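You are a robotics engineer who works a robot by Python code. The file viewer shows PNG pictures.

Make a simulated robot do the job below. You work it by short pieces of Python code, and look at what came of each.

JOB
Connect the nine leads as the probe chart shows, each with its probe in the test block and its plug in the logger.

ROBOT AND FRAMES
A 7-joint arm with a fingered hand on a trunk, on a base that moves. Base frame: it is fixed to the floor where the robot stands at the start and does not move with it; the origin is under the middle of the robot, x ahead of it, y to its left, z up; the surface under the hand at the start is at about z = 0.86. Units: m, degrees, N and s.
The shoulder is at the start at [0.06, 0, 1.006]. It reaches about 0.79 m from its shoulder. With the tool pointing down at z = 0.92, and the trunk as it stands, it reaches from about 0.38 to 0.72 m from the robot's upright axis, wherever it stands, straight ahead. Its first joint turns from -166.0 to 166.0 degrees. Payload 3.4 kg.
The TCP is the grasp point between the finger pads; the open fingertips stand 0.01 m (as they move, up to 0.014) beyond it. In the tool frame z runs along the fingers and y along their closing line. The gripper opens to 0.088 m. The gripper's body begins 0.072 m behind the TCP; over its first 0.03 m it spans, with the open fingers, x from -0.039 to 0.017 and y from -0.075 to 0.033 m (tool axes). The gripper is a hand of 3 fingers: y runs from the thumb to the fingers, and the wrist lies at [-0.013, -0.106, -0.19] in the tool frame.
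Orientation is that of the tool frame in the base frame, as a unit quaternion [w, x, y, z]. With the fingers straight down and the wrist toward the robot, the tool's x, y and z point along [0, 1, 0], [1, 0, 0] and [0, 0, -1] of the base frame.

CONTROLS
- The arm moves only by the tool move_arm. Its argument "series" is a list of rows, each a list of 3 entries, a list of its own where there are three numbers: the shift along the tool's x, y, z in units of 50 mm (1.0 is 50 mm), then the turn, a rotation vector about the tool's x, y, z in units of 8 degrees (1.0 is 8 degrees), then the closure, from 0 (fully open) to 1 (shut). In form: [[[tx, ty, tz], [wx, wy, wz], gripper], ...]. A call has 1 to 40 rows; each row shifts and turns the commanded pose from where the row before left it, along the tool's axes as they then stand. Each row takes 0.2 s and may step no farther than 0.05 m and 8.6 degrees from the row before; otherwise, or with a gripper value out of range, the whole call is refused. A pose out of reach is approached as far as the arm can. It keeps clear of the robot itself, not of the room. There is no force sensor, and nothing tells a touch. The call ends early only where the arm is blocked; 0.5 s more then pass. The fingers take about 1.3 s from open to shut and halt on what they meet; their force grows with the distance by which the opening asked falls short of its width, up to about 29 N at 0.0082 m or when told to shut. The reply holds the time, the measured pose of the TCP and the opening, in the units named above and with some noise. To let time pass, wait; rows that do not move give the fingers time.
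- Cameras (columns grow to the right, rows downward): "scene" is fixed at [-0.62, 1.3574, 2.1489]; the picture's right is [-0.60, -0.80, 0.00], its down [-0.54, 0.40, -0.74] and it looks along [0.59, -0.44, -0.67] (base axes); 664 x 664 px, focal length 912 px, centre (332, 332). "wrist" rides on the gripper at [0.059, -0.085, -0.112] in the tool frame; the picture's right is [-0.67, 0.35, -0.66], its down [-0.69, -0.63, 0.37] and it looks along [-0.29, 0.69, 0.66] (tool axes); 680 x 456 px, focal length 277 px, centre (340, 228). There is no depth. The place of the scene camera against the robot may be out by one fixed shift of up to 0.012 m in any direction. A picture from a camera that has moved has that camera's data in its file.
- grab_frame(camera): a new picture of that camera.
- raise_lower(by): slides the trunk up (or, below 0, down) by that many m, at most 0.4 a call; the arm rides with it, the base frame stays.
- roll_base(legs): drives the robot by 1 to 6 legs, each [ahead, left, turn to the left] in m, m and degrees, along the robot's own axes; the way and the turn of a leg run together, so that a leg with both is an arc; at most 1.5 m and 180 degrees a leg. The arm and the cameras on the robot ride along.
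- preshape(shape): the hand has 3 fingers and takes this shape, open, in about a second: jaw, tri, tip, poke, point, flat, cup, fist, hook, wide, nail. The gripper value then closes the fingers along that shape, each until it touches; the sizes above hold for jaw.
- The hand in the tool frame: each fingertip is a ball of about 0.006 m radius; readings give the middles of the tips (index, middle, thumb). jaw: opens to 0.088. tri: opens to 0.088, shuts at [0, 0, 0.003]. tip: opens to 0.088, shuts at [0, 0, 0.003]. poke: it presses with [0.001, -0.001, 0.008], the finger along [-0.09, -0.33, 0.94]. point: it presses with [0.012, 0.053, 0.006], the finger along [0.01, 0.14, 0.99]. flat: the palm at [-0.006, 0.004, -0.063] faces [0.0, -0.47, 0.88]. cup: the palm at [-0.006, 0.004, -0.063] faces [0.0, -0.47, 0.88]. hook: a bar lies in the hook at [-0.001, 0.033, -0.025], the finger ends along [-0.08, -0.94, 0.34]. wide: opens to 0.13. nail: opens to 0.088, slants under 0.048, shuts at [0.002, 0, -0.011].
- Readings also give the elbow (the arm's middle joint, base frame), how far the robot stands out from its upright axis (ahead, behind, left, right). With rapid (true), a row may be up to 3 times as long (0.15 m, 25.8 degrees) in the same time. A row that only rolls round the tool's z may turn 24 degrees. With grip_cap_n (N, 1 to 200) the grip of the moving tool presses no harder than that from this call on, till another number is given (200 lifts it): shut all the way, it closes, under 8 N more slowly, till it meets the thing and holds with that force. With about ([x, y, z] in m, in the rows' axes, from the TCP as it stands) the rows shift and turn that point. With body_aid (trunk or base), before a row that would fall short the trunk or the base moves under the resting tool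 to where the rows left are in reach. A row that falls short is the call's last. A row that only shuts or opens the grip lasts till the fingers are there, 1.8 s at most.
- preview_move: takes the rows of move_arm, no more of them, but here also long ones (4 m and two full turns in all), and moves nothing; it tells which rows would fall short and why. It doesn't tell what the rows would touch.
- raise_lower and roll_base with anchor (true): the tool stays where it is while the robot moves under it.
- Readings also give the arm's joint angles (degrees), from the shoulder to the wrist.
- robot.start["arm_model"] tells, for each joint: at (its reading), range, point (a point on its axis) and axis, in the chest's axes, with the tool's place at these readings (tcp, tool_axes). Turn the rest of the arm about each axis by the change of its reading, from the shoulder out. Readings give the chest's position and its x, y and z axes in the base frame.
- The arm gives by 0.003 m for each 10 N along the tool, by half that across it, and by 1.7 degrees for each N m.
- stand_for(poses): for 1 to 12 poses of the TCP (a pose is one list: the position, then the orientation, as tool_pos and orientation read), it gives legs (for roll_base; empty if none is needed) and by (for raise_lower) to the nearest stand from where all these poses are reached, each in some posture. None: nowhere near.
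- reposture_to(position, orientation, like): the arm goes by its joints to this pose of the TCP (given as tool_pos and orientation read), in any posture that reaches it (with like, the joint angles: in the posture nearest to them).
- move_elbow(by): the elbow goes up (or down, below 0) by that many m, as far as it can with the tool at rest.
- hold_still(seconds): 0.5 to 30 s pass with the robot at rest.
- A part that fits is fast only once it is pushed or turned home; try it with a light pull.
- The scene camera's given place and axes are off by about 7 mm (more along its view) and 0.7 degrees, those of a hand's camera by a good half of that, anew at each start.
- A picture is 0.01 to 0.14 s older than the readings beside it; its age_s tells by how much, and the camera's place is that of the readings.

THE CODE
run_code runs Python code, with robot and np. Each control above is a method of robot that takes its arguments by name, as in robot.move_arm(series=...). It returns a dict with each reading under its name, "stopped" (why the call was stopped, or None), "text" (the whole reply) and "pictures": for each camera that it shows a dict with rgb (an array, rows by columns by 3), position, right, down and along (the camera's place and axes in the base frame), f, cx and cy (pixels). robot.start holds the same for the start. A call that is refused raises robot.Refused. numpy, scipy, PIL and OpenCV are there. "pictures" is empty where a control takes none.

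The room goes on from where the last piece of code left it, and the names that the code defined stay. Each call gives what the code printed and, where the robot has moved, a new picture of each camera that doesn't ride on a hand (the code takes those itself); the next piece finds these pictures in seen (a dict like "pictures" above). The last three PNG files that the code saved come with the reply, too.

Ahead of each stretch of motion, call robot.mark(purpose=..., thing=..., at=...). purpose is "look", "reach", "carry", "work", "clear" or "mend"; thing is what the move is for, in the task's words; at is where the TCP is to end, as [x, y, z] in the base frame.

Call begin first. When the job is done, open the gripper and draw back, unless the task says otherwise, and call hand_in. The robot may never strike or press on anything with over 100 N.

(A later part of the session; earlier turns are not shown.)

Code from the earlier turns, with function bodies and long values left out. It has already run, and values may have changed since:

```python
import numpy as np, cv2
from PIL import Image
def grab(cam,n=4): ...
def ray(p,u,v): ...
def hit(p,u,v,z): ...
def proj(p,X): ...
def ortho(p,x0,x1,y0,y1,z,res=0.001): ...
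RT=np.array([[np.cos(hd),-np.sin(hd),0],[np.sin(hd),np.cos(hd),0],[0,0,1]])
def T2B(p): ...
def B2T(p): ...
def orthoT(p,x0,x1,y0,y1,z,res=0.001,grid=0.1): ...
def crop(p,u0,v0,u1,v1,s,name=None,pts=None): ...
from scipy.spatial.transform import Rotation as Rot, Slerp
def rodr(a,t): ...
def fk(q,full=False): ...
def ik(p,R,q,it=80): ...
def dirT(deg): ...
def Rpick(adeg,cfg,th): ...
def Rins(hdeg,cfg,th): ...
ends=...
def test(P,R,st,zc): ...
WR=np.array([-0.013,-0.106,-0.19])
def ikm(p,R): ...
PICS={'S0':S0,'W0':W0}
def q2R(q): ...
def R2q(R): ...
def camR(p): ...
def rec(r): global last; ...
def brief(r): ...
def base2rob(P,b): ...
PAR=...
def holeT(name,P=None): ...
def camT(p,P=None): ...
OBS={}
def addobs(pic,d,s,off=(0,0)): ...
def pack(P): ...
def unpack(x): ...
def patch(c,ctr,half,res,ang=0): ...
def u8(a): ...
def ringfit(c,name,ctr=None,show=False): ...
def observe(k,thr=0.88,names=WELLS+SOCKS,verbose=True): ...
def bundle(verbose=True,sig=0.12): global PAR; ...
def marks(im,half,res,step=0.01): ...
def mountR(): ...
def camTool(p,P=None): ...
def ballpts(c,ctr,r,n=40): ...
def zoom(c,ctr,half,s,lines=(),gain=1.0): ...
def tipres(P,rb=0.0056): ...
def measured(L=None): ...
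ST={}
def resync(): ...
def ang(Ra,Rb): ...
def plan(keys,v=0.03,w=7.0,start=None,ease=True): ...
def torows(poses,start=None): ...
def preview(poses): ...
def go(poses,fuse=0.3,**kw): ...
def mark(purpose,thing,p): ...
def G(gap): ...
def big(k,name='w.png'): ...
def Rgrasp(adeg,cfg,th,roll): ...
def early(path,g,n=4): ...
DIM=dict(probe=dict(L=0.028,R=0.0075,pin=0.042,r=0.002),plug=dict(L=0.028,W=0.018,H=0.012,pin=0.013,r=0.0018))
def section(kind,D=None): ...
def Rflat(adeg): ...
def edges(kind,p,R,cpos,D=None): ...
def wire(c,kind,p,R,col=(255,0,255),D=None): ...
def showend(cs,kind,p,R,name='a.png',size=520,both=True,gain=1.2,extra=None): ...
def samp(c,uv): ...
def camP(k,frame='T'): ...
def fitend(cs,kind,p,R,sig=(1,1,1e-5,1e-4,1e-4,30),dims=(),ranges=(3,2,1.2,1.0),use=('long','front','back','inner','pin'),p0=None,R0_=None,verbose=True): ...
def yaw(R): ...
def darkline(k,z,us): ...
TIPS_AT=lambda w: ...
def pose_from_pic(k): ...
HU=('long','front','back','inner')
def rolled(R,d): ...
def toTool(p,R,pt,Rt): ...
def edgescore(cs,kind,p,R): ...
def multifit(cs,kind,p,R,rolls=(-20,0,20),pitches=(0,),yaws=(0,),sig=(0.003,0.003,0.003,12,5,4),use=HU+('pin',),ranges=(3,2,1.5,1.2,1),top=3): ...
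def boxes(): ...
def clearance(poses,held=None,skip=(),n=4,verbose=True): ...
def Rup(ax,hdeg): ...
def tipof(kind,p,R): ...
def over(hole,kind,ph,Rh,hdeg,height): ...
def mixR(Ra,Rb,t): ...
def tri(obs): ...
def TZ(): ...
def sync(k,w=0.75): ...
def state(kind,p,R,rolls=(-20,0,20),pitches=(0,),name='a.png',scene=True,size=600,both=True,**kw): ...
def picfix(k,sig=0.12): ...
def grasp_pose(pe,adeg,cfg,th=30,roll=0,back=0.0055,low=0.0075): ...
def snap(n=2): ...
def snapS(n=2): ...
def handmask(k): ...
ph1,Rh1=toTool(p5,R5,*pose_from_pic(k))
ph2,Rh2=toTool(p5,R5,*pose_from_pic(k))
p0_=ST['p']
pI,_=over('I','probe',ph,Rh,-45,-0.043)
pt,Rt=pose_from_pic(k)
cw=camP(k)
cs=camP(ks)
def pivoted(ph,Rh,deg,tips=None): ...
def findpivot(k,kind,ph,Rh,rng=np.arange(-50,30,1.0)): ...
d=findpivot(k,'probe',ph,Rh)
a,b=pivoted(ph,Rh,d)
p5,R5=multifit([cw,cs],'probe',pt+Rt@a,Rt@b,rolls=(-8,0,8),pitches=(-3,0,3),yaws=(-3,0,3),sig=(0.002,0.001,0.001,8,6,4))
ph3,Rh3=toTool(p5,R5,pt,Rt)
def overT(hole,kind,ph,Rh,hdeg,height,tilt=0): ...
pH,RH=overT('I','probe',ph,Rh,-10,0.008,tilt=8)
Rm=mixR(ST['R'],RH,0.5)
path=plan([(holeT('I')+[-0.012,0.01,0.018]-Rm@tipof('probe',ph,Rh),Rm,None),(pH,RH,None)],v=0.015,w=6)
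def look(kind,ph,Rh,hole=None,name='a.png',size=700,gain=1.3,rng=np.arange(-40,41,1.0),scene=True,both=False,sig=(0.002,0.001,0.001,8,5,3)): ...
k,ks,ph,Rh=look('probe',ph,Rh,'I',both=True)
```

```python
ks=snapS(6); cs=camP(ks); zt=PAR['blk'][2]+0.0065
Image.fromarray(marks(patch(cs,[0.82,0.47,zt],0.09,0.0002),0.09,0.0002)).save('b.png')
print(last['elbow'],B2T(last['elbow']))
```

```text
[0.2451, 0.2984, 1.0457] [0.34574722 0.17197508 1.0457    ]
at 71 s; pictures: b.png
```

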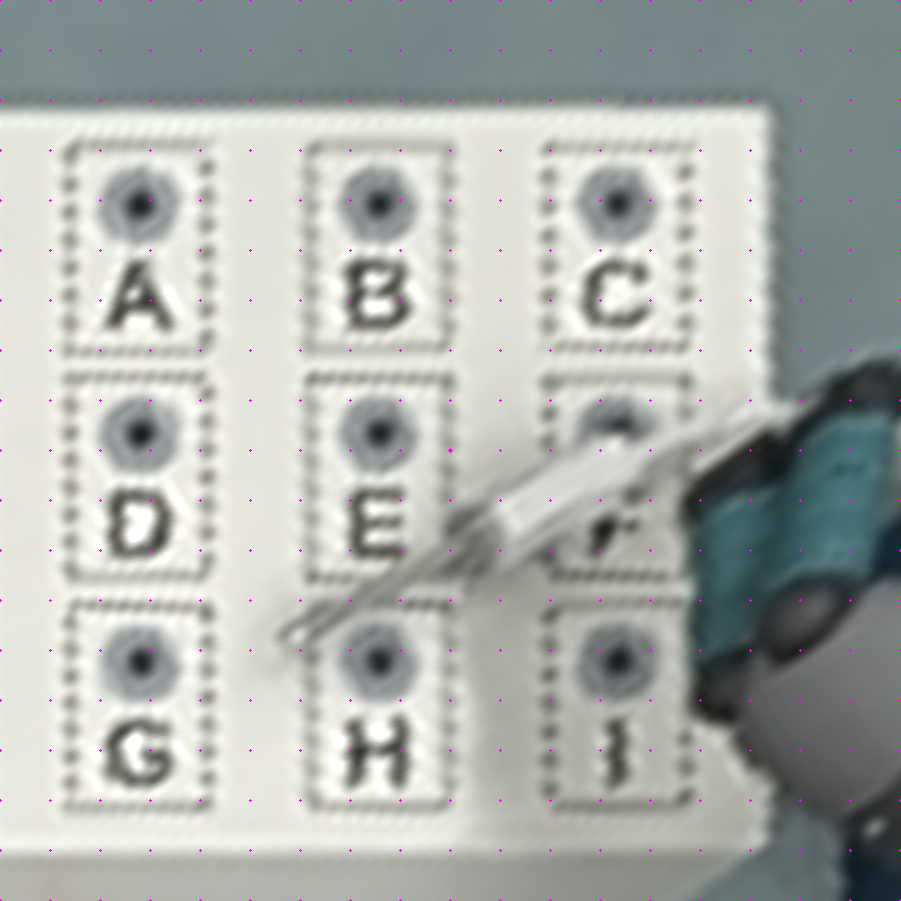

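```python
def chestT(r=None):
    r=r or last; return B2T(r['chest position']),RT.T@np.array(r['chest axes']).T
def simulate(poses,q=None,chest=None,start=None,sub=2):
    """follows the rows with least joint motion; gives the joint track and the worst miss"""
    cp,cR=chest or chestT(); q=np.radians(last['joint angles']) if q is None else np.radians(q); Q=[]; worst=0
    prev=(start or (ST['p'],ST['R']))[:2]
    for p,R,g in poses:
        dv=Rot.from_matrix(R@prev[1].T).as_rotvec()
        for j in range(1,sub+1):
            t=j/sub; pp=cR.T@(prev[0]+(p-prev[0])*t-cp); RR=cR.T@Rot.from_rotvec(dv*t).as_matrix()@prev[1]
            for it in range(3):
                pc,Rc,ax,pt=fk(q,True); e=np.r_[pp-pc,0.25*Rot.from_matrix(RR@Rc.T).as_rotvec()]
                J=np.vstack([np.cross(ax,pc-pt).T,0.25*ax.T]); dq=J.T@np.linalg.solve(J@J.T+1e-5*np.eye(6),e)
                q=q+dq*min(1,0.3/max(1e-9,np.abs(dq).max()))
        worst=max(worst,np.linalg.norm(e)); Q.append(np.degrees(q)); prev=(p,R)
    return np.array(Q),worst
def simtxt(Q,w): return f'end {Q[-1].round(0)} j1 {Q[:,0].min():.0f}..{Q[:,0].max():.0f} j4 {Q[:,3].min():.0f}..{Q[:,3].max():.0f} j5 {Q[:,4].min():.0f}..{Q[:,4].max():.0f} j6 {Q[:,5].min():.0f}..{Q[:,5].max():.0f} j7 {Q[:,6].min():.0f}..{Q[:,6].max():.0f} step {np.abs(np.diff(Q,axis=0)).max():.0f} miss {w*1e3:.0f}'
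def upik(p,R,chest):
    cp,cR=chest; p=cR.T@(p-cp); R=cR.T@R; w=p+R@WR-np.array([0.06,0,0]); az=np.degrees(np.arctan2(w[1],w[0])); best=None
    for s5,s7 in [(0,0),(80,-80),(-80,80),(40,-100),(-40,100)]:
        q=np.radians([-az,20,0,100,s5,40,s7])
        for it in range(40):
            pc,Rc,ax,pt=fk(q,True); e=np.r_[p-pc,0.25*Rot.from_matrix(R@Rc.T).as_rotvec(),-0.1*q[2]]
            J=np.vstack([np.cross(ax,pc-pt).T,0.25*ax.T,0.1*np.eye(7)[2]]); dq=J.T@np.linalg.solve(J@J.T+1e-4*np.eye(7),e); q=q+dq*min(1,0.4/max(1e-9,np.abs(dq).max()))
        q=(q+np.pi)%(2*np.pi)-np.pi
        if q[5]<0: q[5]*=-1; q[4]-=np.sign(q[4])*np.pi; q[6]-=np.sign(q[6])*np.pi
        if np.linalg.norm(e)<0.002: return np.degrees(q),0
    return np.degrees(q),np.linalg.norm(e)
for st,zc in [((0.166,0.40),0.85),((0.22,0.40),0.85),((0.22,0.40),0.78)]:
    ch=(np.array([st[0],st[1],zc]),np.eye(3)); print('---',st,zc)
    for nm in ['black probe','yellow probe','purple probe','red plug','orange plug','green plug','orange probe','green probe','red probe']:
        n,u,a=ends[nm]; q,e=upik(np.array([n,u+0.015,0.86]),Rpick(a,'D' if a>0 else 'U',30),ch); print(f'{nm:13s}',q.round(0),round(e,3))
    for hole,cfg,h in [('C','D',-60),('C','D',-10),('G','D',-60),('I','D',-10),('A','U',0),('F','U',70),('E','U',-10)]:
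        for dz in (0.07,0.02):
            q,e=upik(holeT(hole)+[0,0,dz],Rins(h,cfg,30),ch); print(hole,cfg,h,q.round(0),round(e,3),end='   ')
        print()
```

```text
--- (0.166, 0.4) 0.85
black probe   [-26.   6.   0. 107.  15.  22.  24.] 0
yellow probe  [-47.  -6.   0. 120. -26.  23.  78.] 0
purple probe  [-46. -21.   0. 134. -24.  24.  75.] 0
red plug      [-27.  19.   0.  90.  11.  26.  29.] 0
orange plug   [-54.  20.   0.  88. -29.  31.  84.] 0
green plug    [-59. -15.   0. 129. -40.  29.  98.] 0
orange probe  [ 40.  -5.   0. 117.  12.  23. -59.] 0
green probe   [  67.    0.    0.  111.   43.   36. -106.] 0
red probe     [ 46.  39.   0.  57.  33.  48. -93.] 0
C D -60 [-14.  38.   0.  46. -46.  44. -20.] 0   C D -60 [-14.  35.   0.  59. -55.  37.  -8.] 0   
C D -10 [   5.   32.    0.   54.   51.   45. -128.] 0   C D -10 [   5.   31.    0.   65.   60.   39. -141.] 0   
G D -60 [-29.  21.   0.  70. -61.  51.   1.] 0   G D -60 [-29.  21.   0.  79. -68.  47.  12.] 0   
I D -10 [   7.    8.    0.   87.   60.   40. -141.] 0   I D -10 [   7.    9.    0.   96.   70.   37. -154.] 0   
A U 0 [-26.  61.   0.  10. -60.  78. 134.] 0.004   A U 0 [-26.  50.   0.  39. -64.  70. 150.] 0   
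F U 70 [12. 25.  0. 69. 60. 44.  1.] 0   F U 70 [ 12.  25.   0.  78.  69.  40. -11.] 0   
E U -10 [-25.  39.   0.  47. -65.  79. 152.] 0   E U -10 [-25.  38.   0.  59. -67.  75. 161.] 0   
--- (0.22, 0.4) 0.85
black probe   [-30.  -4.   0. 118.   7.  20.  35.] 0
yellow probe  [-56. -13.   0. 127. -37.  27.  93.] 0
purple probe  [-57. -30.   0. 140. -35.  31.  92.] 0
red plug      [-30.   9.   0. 103.   6.  22.  36.] 0
orange plug   [-60.  14.   0.  96. -37.  32.  96.] 0
green plug    [-70. -21.   0. 133. -46.  37. 111.] 0
orange probe  [ 47. -14.   0. 125.  24.  25. -75.] 0
green probe   [  76.   -3.    0.  115.   47.   42. -115.] 0
red probe     [  51.   29.    0.   72.   39.   47. -103.] 0
C D -60 [-15.  21.   0.  70. -54.  40.  -9.] 0   C D -60 [-15.  21.   0.  79. -64.  35.   4.] 0   
C D -10 [   6.   17.    0.   76.   57.   41. -137.] 0   C D -10 [   6.   18.    0.   85.   67.   37. -150.] 0   
G D -60 [-33.  10.   0.  85. -64.  53.   7.] 0   G D -60 [-33.  11.   0.  93. -71.  49.  18.] 0   
I D -10 [   8.   -4.    0.  101.   62.   41. -144.] 0   I D -10 [   8.   -2.    0.  109.   73.   37. -158.] 0   
A U 0 [-29.  34.   0.  56. -65.  72. 152.] 0   A U 0 [-29.  33.   0.  66. -68.  68. 162.] 0   
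F U 70 [13. 12.  0. 87. 65. 43. -6.] 0   F U 70 [ 13.  13.   0.  94.  74.  40. -19.] 0   
E U -10 [-28.  24.   0.  70. -67.  78. 161.] 0   E U -10 [-28.  25.   0.  78. -69.  75. 169.] 0   
--- (0.22, 0.4) 0.78
black probe   [-30.  -7.   0. 108.   5.  33.  38.] 0
yellow probe  [-56. -16.   0. 116. -26.  39.  80.] 0
purple probe  [-57. -32.   0. 128. -26.  43.  80.] 0
red plug      [-30.   6.   0.  93.   4.  34.  38.] 0
orange plug   [-60.  12.   0.  86. -29.  42.  85.] 0
green plug    [-70. -23.   0. 122. -36.  47.  98.] 0
orange probe  [ 47. -16.   0. 114.  16.  38. -66.] 0
green probe   [  76.   -5.    0.  104.   39.   51. -103.] 0
red probe     [ 51.  30.   0.  59.  33.  57. -93.] 0
C D -60 [-15.  26.   0.  51. -42.  50. -25.] 0   C D -60 [-15.  22.   0.  66. -50.  42. -14.] 0   
C D -10 [   6.   21.    0.   58.   46.   50. -121.] 0   C D -10 [   6.   18.    0.   72.   54.   43. -132.] 0   
G D -60 [-33.  12.   0.  69. -56.  60.  -7.] 0   G D -60 [-33.  10.   0.  81. -62.  55.   3.] 0   
I D -10 [   8.   -2.    0.   87.   51.   48. -128.] 0   I D -10 [   8.   -4.    0.   97.   59.   42. -139.] 0   
A U 0 [-29.  42.   0.  29. -61.  80. 135.] 0   A U 0 [-29.  35.   0.  51. -64.  74. 148.] 0   
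F U 70 [13. 13.  0. 72. 54. 50.  9.] 0   F U 70 [13. 12.  0. 83. 61. 45. -2.] 0   
E U -10 [-28.  28.   0.  52. -65.  84. 147.] 0   E U -10 [-28.  25.   0.  66. -66.  80. 157.] 0
at 71 s; pictures: none, as the robot has not moved
```

```python
ks=snapS(4)
pe,Re=multifit([camP(ks)],'probe',np.array([0.809,0.452,zt]),Rflat(120),rolls=(0,),yaws=(-3,0,3),sig=(0.003,0.003,1e-5,3,1e-4,5),use=HU+('pin',),ranges=(1.5,1.2,1)); print(pe,yaw(Re))
adeg=yaw(Re); Rg=Rgrasp(adeg,'D',30,0)
P1=np.array([0.725,0.435,1.0])
path=early(plan([(ST['p']+[-0.03,0,0.015],mixR(ST['R'],Rg,0.3),None),(P1,Rg,None)],v=0.025,w=6),G(0.026),5)
clearance(path); print(simtxt(*simulate(path))); preview(path)
mark('mend','white lead probe',pe)
go(path)
r=rec(robot.move_elbow(by=0.2)); brief(r); print(B2T(r['elbow']))
```

```text
score 39.2 shift [ 1.4 -0.2 -0. ] turn [-0.8  0.  -2.1]
score 38.3 shift [ 1.4 -0.2 -0. ] turn [-0.9  0.  -2.4]
score 32.3 shift [ 1.3 -0.5 -0. ] turn [-1.3 -0.   1. ]
[0.80847711 0.45334856 0.93638478] 117.91150148810668
clear: block 58mm tip_@0, table 70mm camera@0, logger 103mm camera@0, chart 236mm itip@0
end [  32.   32.   27.   77. -146.  -62.  139.] j1 32..73 j4 77..115 j5 -162..-104 j6 -62..18 j7 -2..139 step 17 miss 0
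preview 22 rows: every row is in reach
fingertips at the last pose, as now bent (base frame): [[0.487, 0.693, 1.012], [0.506, 0.672, 1.037], [0.484, 0.685, 1.011]]
rows 22 err mm [ 0.6 -1.   0.5] deg [-0.04 -0.23  0.24] t 76.0 stopped None tcpT [0.7255 0.4337 1.0008] gap 0.0258 q [58.2, 67.6, 92.6, 76.0, -36.3, 63.6, -3.7] baseT [0.166 0.401] 0.3 chest z 1.0058
t 77.9 stopped None tcpT [0.7256 0.4343 1.0011] gap 0.0258 q [29.8, 32.3, 23.3, 75.7, 35.6, 63.7, -42.4] baseT [0.166 0.401] 0.3 chest z 1.0069
[0.37970336 0.32979888 1.2067    ]
at 78 s; pictures: scene
```

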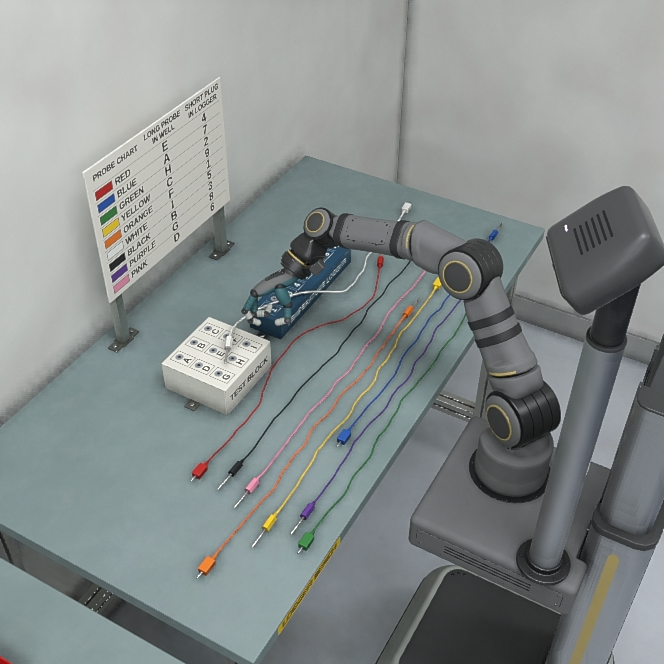

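```python
r=rec(robot.raise_lower(by=-0.13,anchor=True)); brief(r)
r=rec(robot.roll_base(legs=[[0.056,0.0,0]])); brief(r); print(r['stopped'],B2T(r['elbow']))
resync()
k=snap(3); ks=snapS(3); observe(k); bundle(); big(k)
pe,Re=multifit([camP(k),camP(ks)],'probe',pe,Rflat(adeg),rolls=(-20,0,20),yaws=(-3,0,3),sig=(0.003,0.003,0.002,15,3,5),use=HU+('pin',)); print(pe,yaw(Re),pe[2]-PAR['blk'][2])
showend([camP(k),camP(ks)],'probe',pe,Re,size=600,gain=1.0)
```

```text
t 80.5 stopped None tcpT [0.7254 0.4343 1.0013] gap 0.0258 q [24.4, 33.0, 20.3, 49.8, 32.1, 82.4, -26.2] baseT [0.166 0.401] 0.3 chest z 0.8788
t 81.7 stopped None tcpT [0.7819 0.4333 0.9996] gap 0.0258 q [24.4, 33.1, 20.3, 49.8, 32.1, 82.4, -26.2] baseT [0.222 0.398] 0.2 chest z 0.8787
None [0.44343017 0.34286537 1.0805    ]
W26 A[ 1.4 -0.2] 0.95; D[ 1.1 -0.2] 0.96; E[ 1.  -0.5] 0.97; G[ 0.9 -0.1] 0.97; H[ 1.1 -0.3] 0.89
wr [0.001, 0.0003, -0.0013] +- [0.0003, 0.0003, 0.0004]
wt [0.0022, -0.0054, -0.0037] +- [0.0002, 0.0003, 0.0006]
sr [0.0041, 0.0007, -0.0101] +- [0.0019, 0.002, 0.0018]
st [-0.0061, 0.003, -0.0125] +- [0.0038, 0.0037, 0.0039]
blk [0.8282, 0.4788, 0.9299, 0.0016, 0.046, 0.048] +- [0.0006, 0.0003, 0.0004, 0.0005, 0.0001, 0.0001]
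log [0.8227, 0.1685, 0.9098, 0.0022, 0.0321] +- [0.0006, 0.0005, 0.0004, 0.0009, 0.0]
S0 17 rms 0.03 [0. 0. 0.] | W4 9 rms 0.07 [-0.9 -0.2  0.7] | W5 8 rms 0.05 [ 0.2  0.  -0.3] | W6 16 rms 0.09 [ 0.5 -0.1 -0.1] | W7 12 rms 0.07 [0.1 1.2 0.6] | W8 9 rms 0.08 [1.1 0.5 0.8] | W9 9 rms 0.08 [ 0.3 -0.9  0.7] | 
score 160.2 shift [-0.8 -0.2 -0.1] turn [-2.4  3.1 -1. ]
score 160.1 shift [-0.6 -0.5 -0.6] turn [-2.5  0.9  0.2]
score 160.0 shift [-0.6 -0.5 -0.5] turn [-2.4  1.   0.2]
[0.80905205 0.45271491 0.93629207] 116.84399827685878 0.006345063124254535
at 82 s; pictures: scene, w.png, a.png
```

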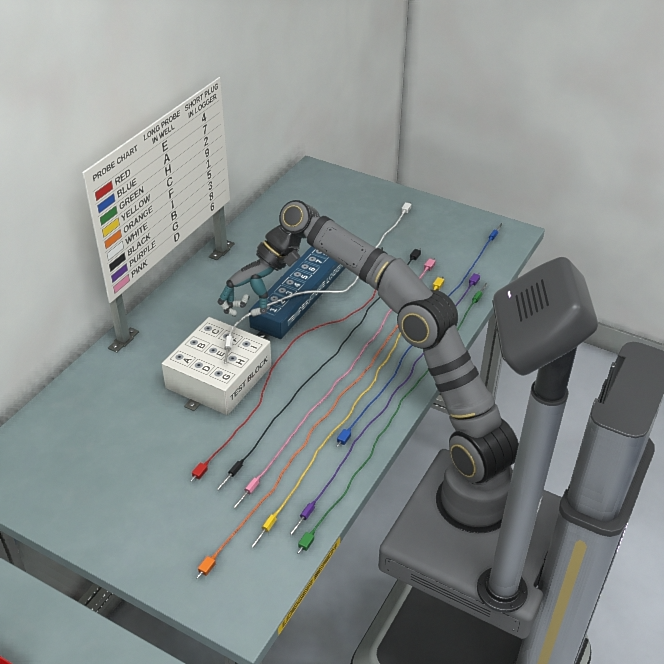

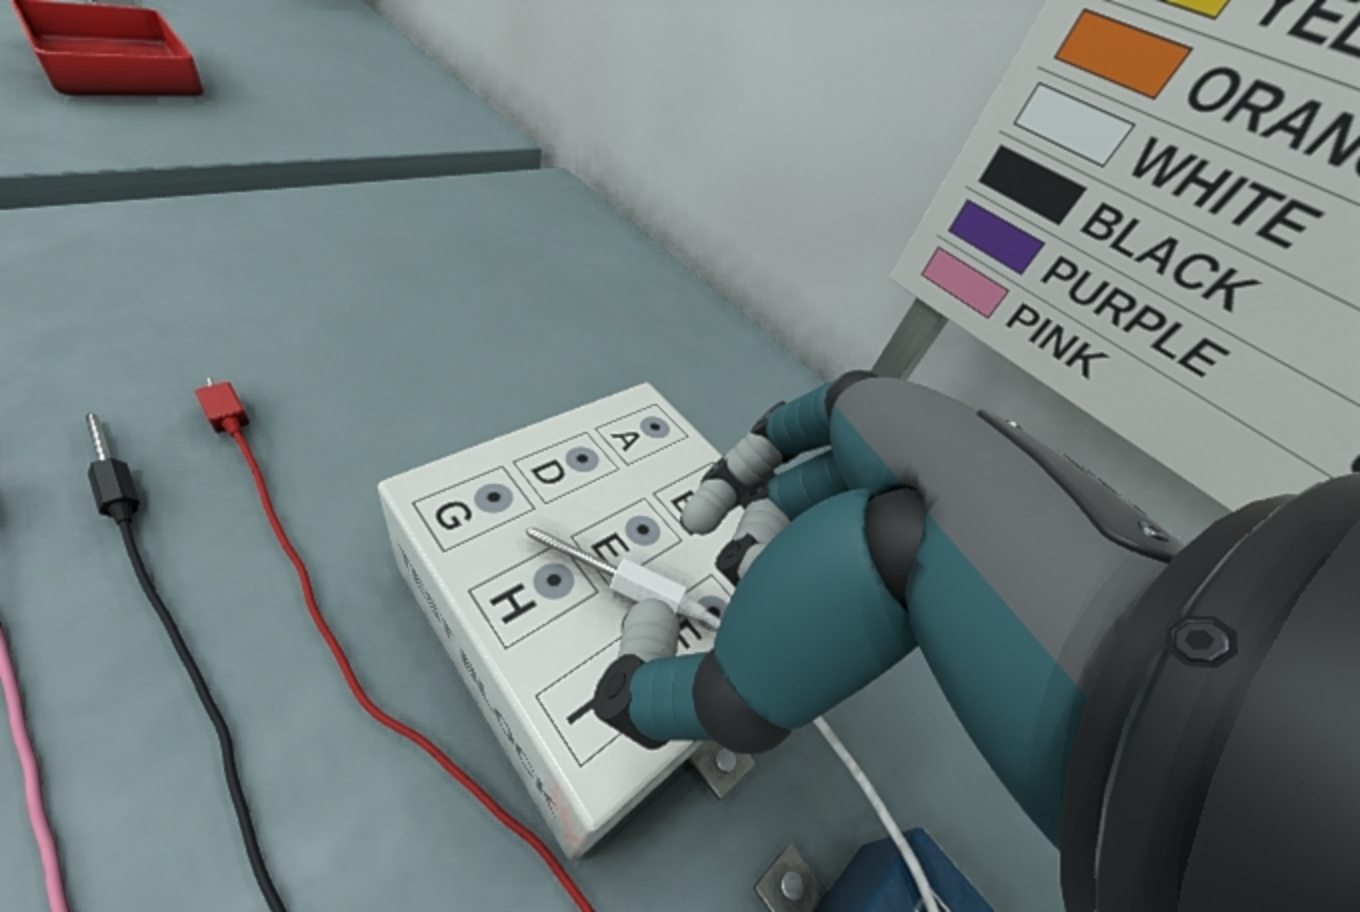

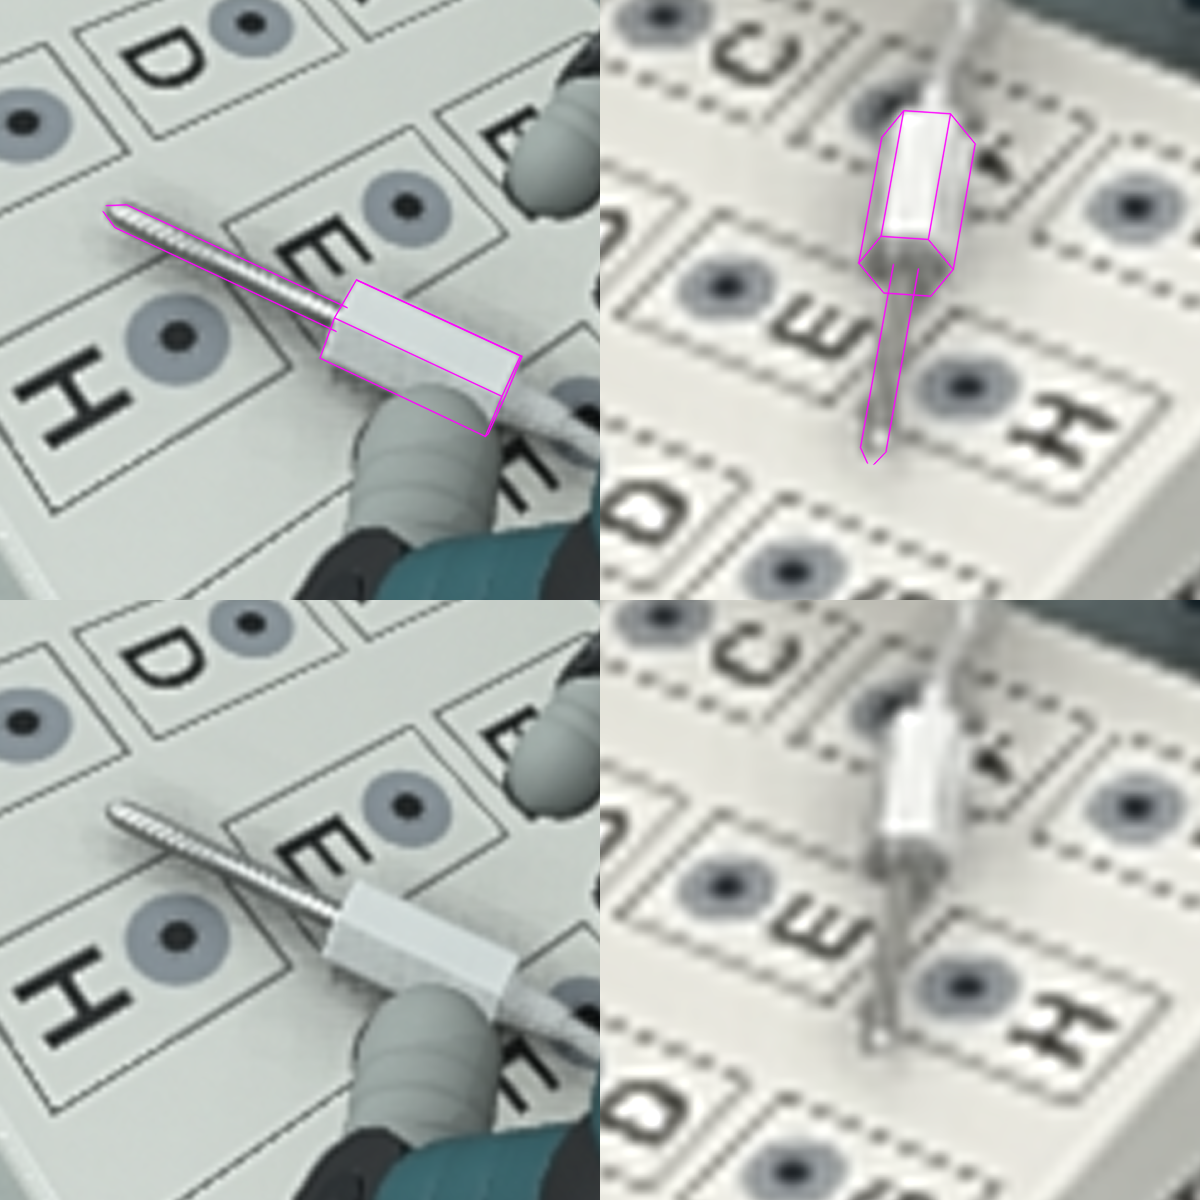

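```python
def grasp_pose(pe,adeg,cfg,th=30,roll=0,back=0.0055,low=0.0068,floor=None):
    R=Rgrasp(adeg,cfg,th,roll); a=dirT(adeg)
    ctr=pe-a*back; ctr[2]=(TZ() if floor is None else floor)+low
    return ctr-R@np.array([0.001,-0.0005,-0.011]),R
sync(k); adeg=117.5; BZ=PAR['blk'][2]
pg,Rg=grasp_pose(pe,adeg,'D',roll=-2,low=0.0072,floor=BZ)
path=plan([(pg+[-0.002,-0.002,0.022],Rg,None),(pg+[0,0,0.004],Rg,None),(pg,Rg,None)],v=0.015)
preview(path); go(path+[(pg,Rg,1.0)],fuse=0,grip_cap_n=5); print(last['fingertips'])
TZ_=TZ
TZ=lambda: BZ
k,ks,p5,R5=state('probe',pe,Rflat(adeg),rolls=(-20,-10,0),both=False)
ph,Rh=toTool(p5,R5,*pose_from_pic(k))
go(plan([(pg+[0,0,0.007],Rg,None)],v=0.004),fuse=0); print(last['fingertips'])
go([(ST['p'],Rg,1.0)]*3,fuse=0,grip_cap_n=10); print(last['fingertips'])
k,ks,p5,R5=state('probe',ST['p']+ST['R']@ph,ST['R']@Rh,rolls=(-20,-10,0),pitches=(-4,0,4),name='b.png')
TZ=TZ_
```

```text
preview 7 rows: every row is in reach
fingertips at the last pose, as now bent (base frame): [[0.569, 0.755, 0.936], [0.573, 0.725, 0.957], [0.544, 0.725, 0.939]]
rows 8 err mm [ 1.1 -0.8  0.6] deg [-0.05 -0.22  0.01] t 85.0 stopped None tcpT [0.8106 0.4501 0.9278] gap 0.0094 q [21.2, 38.4, 19.8, 54.5, 30.4, 73.3, -29.0] baseT [0.222 0.398] 0.2 chest z 0.8787
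[[0.0032, 0.0093, -0.0101], [-0.0074, -0.0028, -0.045], [0.0022, -0.0139, -0.0121]]
score 221.9 shift [0.3 1.1 0.2] turn [-5.   4.3 -0.6]
score 215.0 shift [0.3 1.3 0.5] turn [-5.   4.8 -0.8]
score 212.8 shift [0.4 1.  0.1] turn [-5.1  3.4 -0. ]
W27 S21 pic-cmd [1.2 0.5 0.1] sep 23.3 tips in end frame [[-3.4, -12.2, -0.5], [-5.7, 10.7, 3.3]] roll -5.1 tip heights [7.4 9.3] axis h 6.6
rows 3 err mm [ 0.1 -0.8  0.3] deg [-0.03 -0.15  0.13] t 86.2 stopped None tcpT [0.8094 0.4504 0.9346] gap 0.0086 q [21.1, 38.3, 19.7, 53.4, 30.3, 74.3, -28.3] baseT [0.222 0.398] 0.2 chest z 0.8787
[[0.0032, 0.0093, -0.0101], [-0.007, -0.0023, -0.048], [0.0013, -0.0139, -0.011]]
rows 3 err mm [ 0.3 -0.9  0.3] deg [-0.   -0.19  0.06] t 86.8 stopped None tcpT [0.8096 0.4503 0.9346] gap 0.0076 q [21.1, 38.3, 19.7, 53.4, 30.3, 74.3, -28.3] baseT [0.222 0.398] 0.2 chest z 0.8787
[[0.0028, 0.0073, -0.0098], [-0.0064, -0.0015, -0.0485], [0.0037, -0.0134, -0.0107]]
score 152.3 shift [ 0.1 -0.3 -1.3] turn [ 6.  -3.2 -2.9]
score 151.8 shift [ 0.1 -0.3 -1.3] turn [ 6.3 -3.  -3. ]
score 150.9 shift [ 0.1 -0.3 -1.3] turn [ 6.1 -3.  -2.9]
W28 S22 pic-cmd [ 0.1 -0.2  0.1] sep 20.7 tips in end frame [[-3.3, -9.8, 1.9], [-4.3, 10.9, 3.4]] roll 1.1 tip heights [13.9 15.8] axis h 12.1
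at 87 s; pictures: scene, a.png, b.png
```

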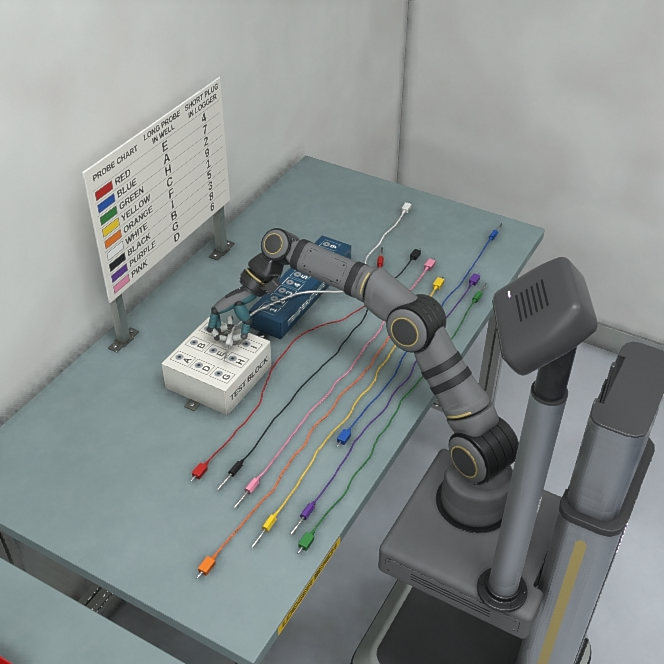

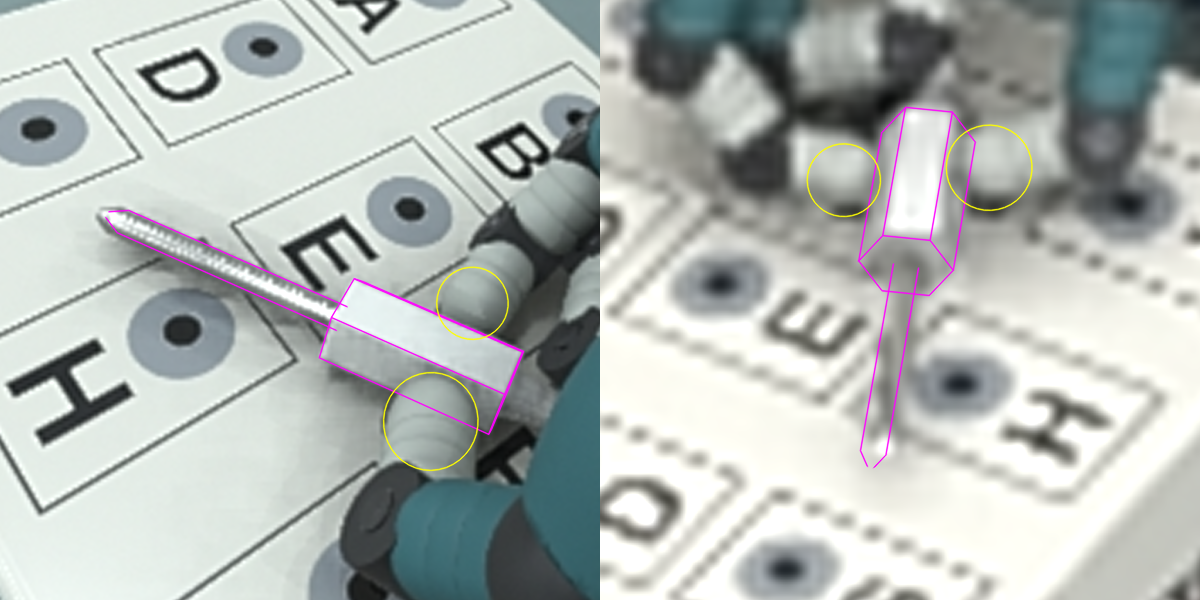

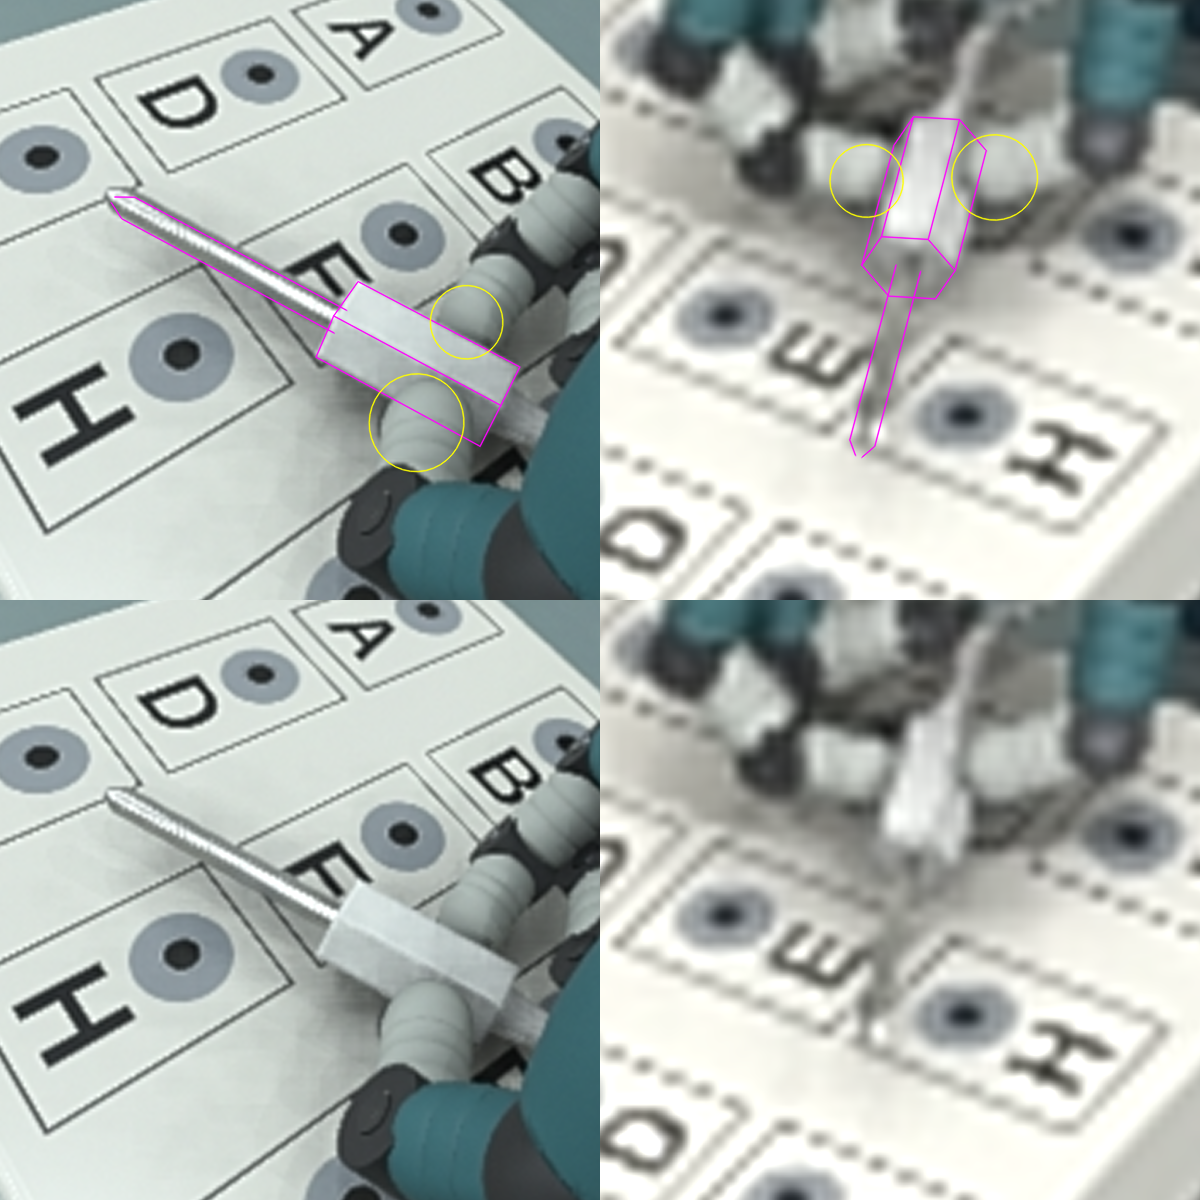

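```python
kA=k; ph,Rh=toTool(p5,R5,*pose_from_pic(k))
for i in range(2):
    r=rec(robot.hold_still(seconds=0.8)); print(r['time'],r['finger_gap'],r['fingertips'])
k=snap()
ims=[zoom(camTool(PICS[a]),(315,275),75,5,wire(camTool(PICS[a]),'probe',ph,Rh)) for a in (kA,k)]
Image.fromarray(np.hstack(ims)).save('b.png')
```

```text
87.6 0.0072 [[0.0028, 0.0073, -0.0098], [-0.0064, -0.0015, -0.0485], [0.0037, -0.0134, -0.0107]]
88.4 0.0072 [[0.0028, 0.0073, -0.0098], [-0.0064, -0.0015, -0.0485], [0.0037, -0.0134, -0.0107]]
at 88 s; pictures: scene, b.png
```

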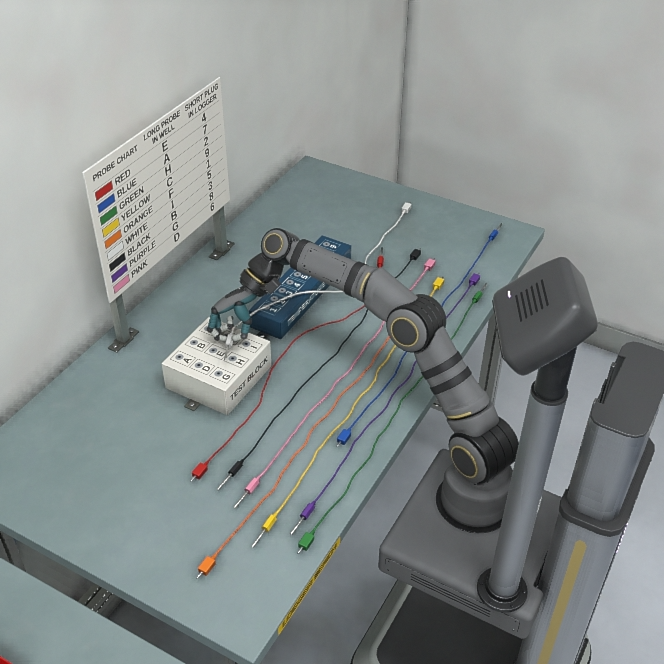

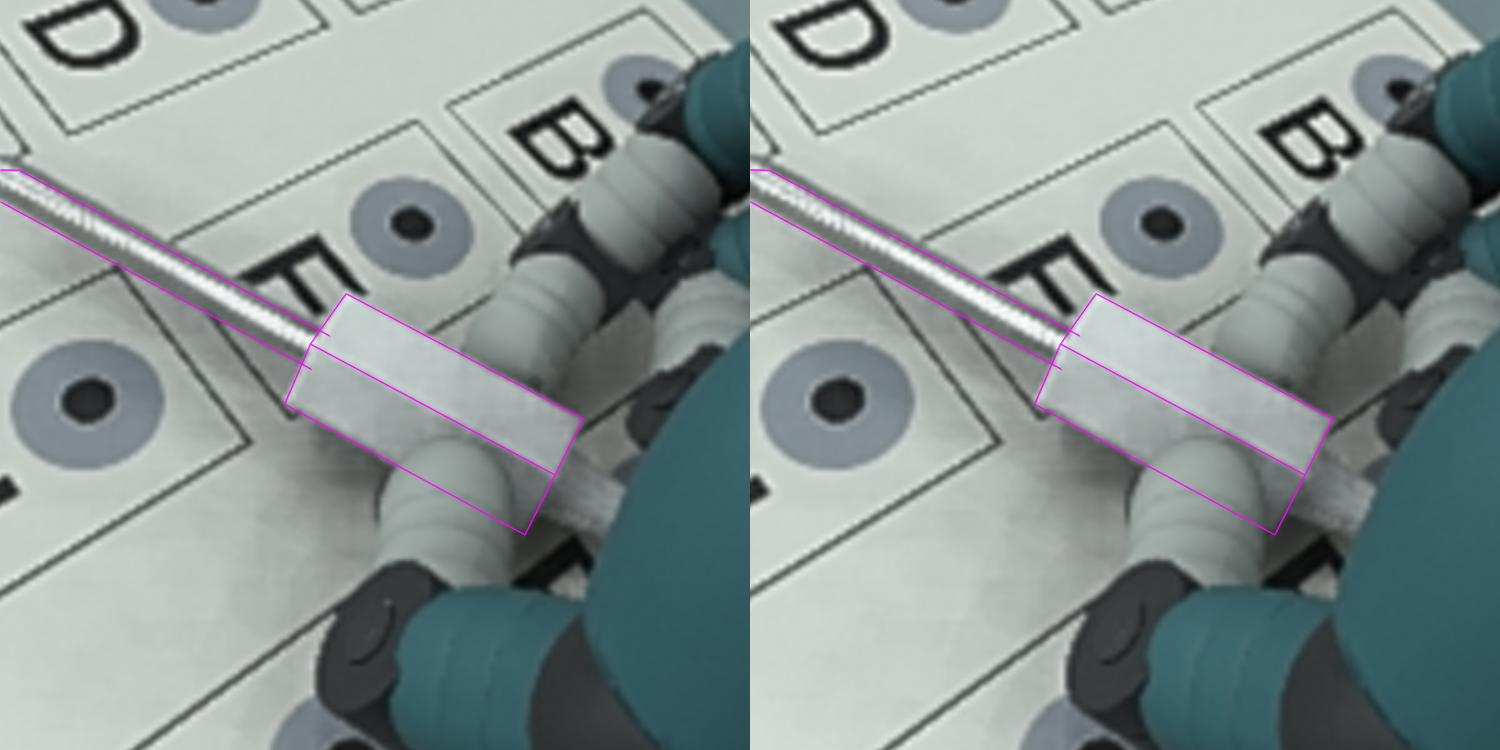

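```python
kA=k
go([(ST['p'],Rg,1.0)]*5,fuse=0,grip_cap_n=18); print(last['fingertips'])
TZ=lambda: BZ
k,ks,p5,R5=state('probe',ST['p']+ST['R']@ph,ST['R']@Rh,rolls=(-15,0,15),pitches=(-4,0,4),name='a.png',both=False)
TZ=TZ_
ims=[zoom(camTool(PICS[a]),(315,275),75,5,wire(camTool(PICS[a]),'probe',ph,Rh)) for a in (kA,k)]
Image.fromarray(np.hstack(ims)).save('b.png')
```

```text
rows 5 err mm [ 0.3 -0.9  0.4] deg [-0.01 -0.19  0.05] t 89.5 stopped None tcpT [0.8096 0.4503 0.9346] gap 0.0054 q [21.1, 38.3, 19.7, 53.4, 30.3, 74.3, -28.3] baseT [0.222 0.398] 0.2 chest z 0.8787
[[0.0028, 0.0073, -0.0098], [-0.0067, -0.0005, -0.0504], [0.0024, -0.0117, -0.0109]]
score 132.3 shift [ 0.8 -0.2 -0.1] turn [ -0.5 -10.3   4.7]
score 126.5 shift [ 0.8 -0.5 -0.4] turn [-1.  -9.5  4.1]
score 126.0 shift [0.9 0.2 0.5] turn [ -0.5 -12.5   6.1]
W30 S23 pic-cmd [ 0.1 -0.3  0.1] sep 19.0 tips in end frame [[-4.7, -9.1, 2.9], [-5.1, 9.8, 4.2]] roll 0.5 tip heights [13.9 15.3] axis h 11.9
at 90 s; pictures: scene, a.png, b.png
```

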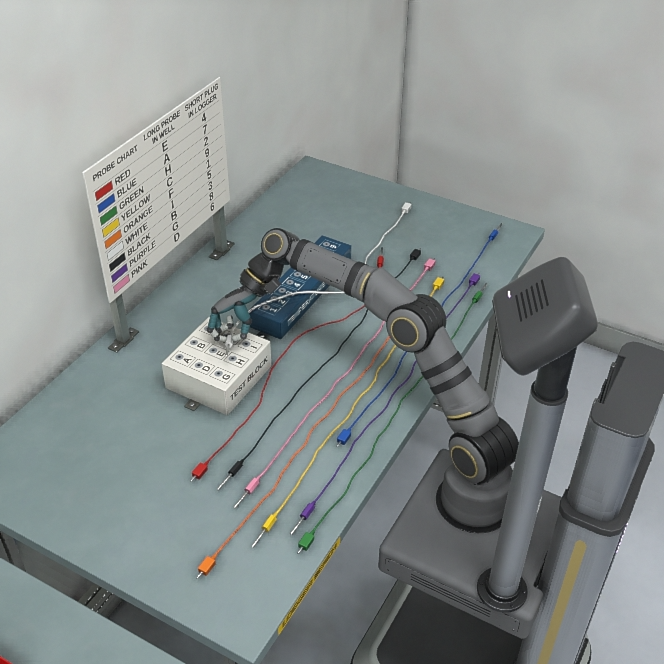

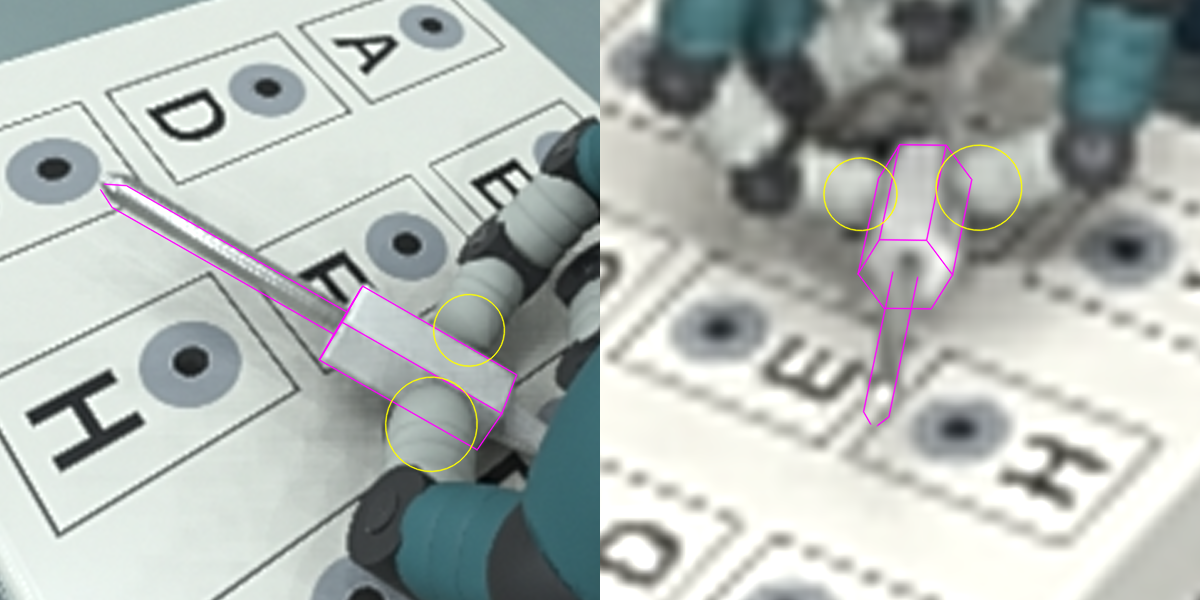

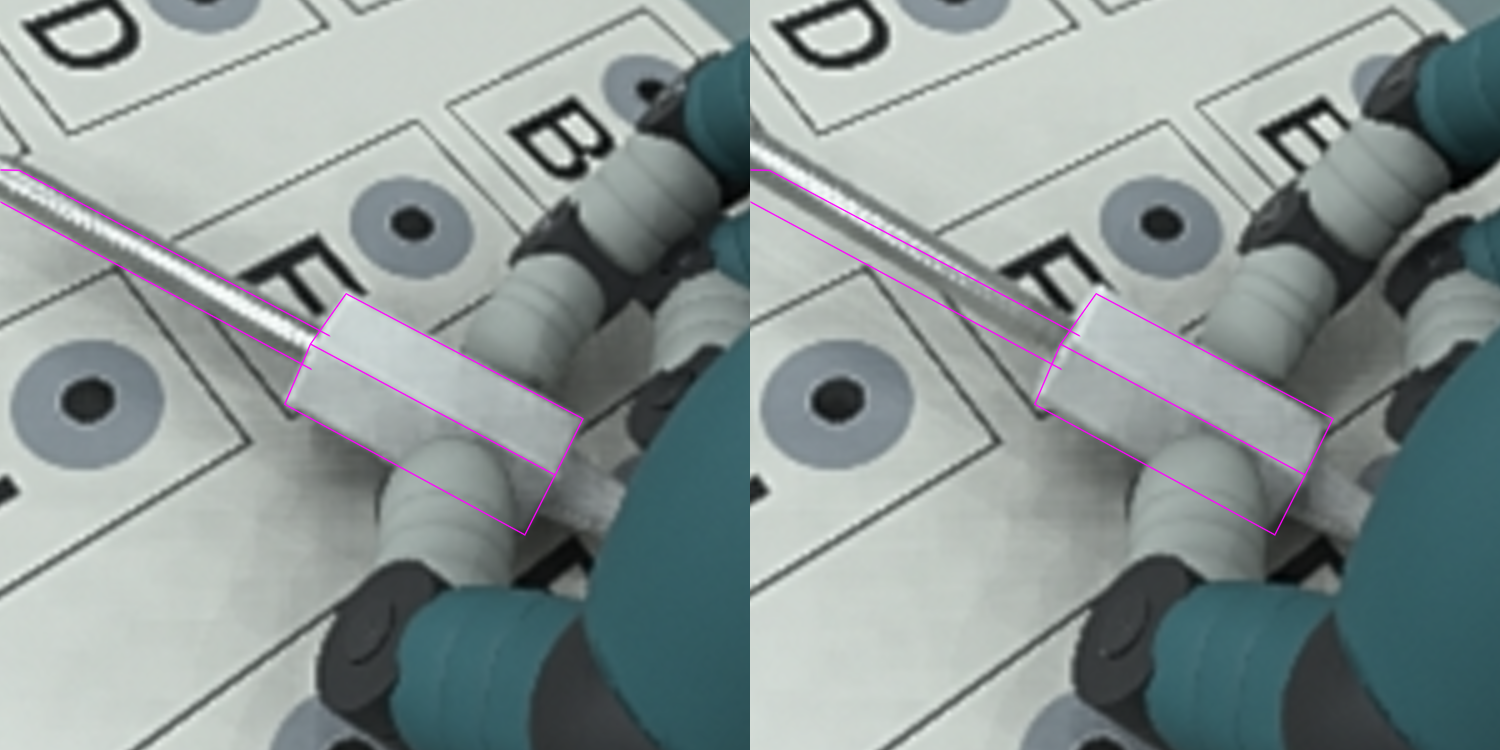

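```python
ph,Rh=toTool(p5,R5,*pose_from_pic(k)); print((ph*1e3).round(1),Rh[:,0].round(3))
ph0=np.array([0.007,-0.002,-0.007]); Rh0=np.eye(3)
pH,RH=overT('I','probe',ph0,Rh0,-60,0.012,tilt=8)
Rm=mixR(ST['R'],RH,0.45); pm=np.array([0.80,0.44,0.985])
path=plan([(ST['p']+[0,0,0.025],mixR(ST['R'],RH,0.12),None),(pm,Rm,None)],v=0.015,w=5)
clearance(path,('probe',ph,Rh)); print(simtxt(*simulate(path)))
p2=plan([(pH+[0,0,0.005],mixR(ST['R'],RH,0.85),None),(pH,RH,None)],v=0.015,w=5,start=(pm,Rm,1.0)); print(simtxt(*simulate(path+p2))); preview(path+p2)
mark('carry','white lead probe',holeT('I')+[0,0,0.02])
go(path,grip_cap_n=15); print(last['fingertips'])
k,ks,ph,Rh=look('probe',ph,Rh,'I',both=True,size=600,gain=1.1)
```

```text
[ 6.  -1.9 -5.3] [ 0.938 -0.02   0.346]
clear: block 5mm body@0, table 75mm body@0, logger 98mm flange@0, chart 168mm mmcp@0
end [  4.  13.  11.  75.  -6.  51. -27.] j1 4..20 j4 54..75 j5 -6..29 j6 51..74 j7 -29..-27 step 4 miss 0
end [ -11.    3.   10.  110. -106.   46.   32.] j1 -11..20 j4 54..110 j5 -106..29 j6 37..74 j7 -29..32 step 9 miss 0
preview 26 rows: every row is in reach
fingertips at the last pose, as now bent (base frame): [[0.547, 0.717, 1.002], [0.511, 0.732, 1.019], [0.535, 0.701, 1.004]]
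rows 12 err mm [-1.2  0.5  0.7] deg [-0.19 -0.06 -0.15] t 93.0 stopped None tcpT [0.7982 0.4397 0.9855] gap 0.0062 q [3.6, 13.2, 10.8, 75.2, -6.1, 50.9, -26.7] baseT [0.222 0.398] 0.2 chest z 0.8787
[[0.0028, 0.0073, -0.0098], [-0.0067, -0.0005, -0.0504], [0.0028, -0.0131, -0.0109]]
score 128.2 shift [-0.6  0.3  0. ] turn [ 2.1  5.  -2.4]
score 112.8 shift [-0.6  0.3  0. ] turn [ 2.5  7.  -4.4]
W31 S24 rings 9 pic-cmd [-0.2  0.2 -0. ] pivot 12.0 in hand [ 6.4 -2.1 -6.2] [0.973 0.033 0.23 ] axis [-0.363  0.747 -0.557] tip - hole [-9.  58.3 27.2]
at 93 s; pictures: scene, a.png
```

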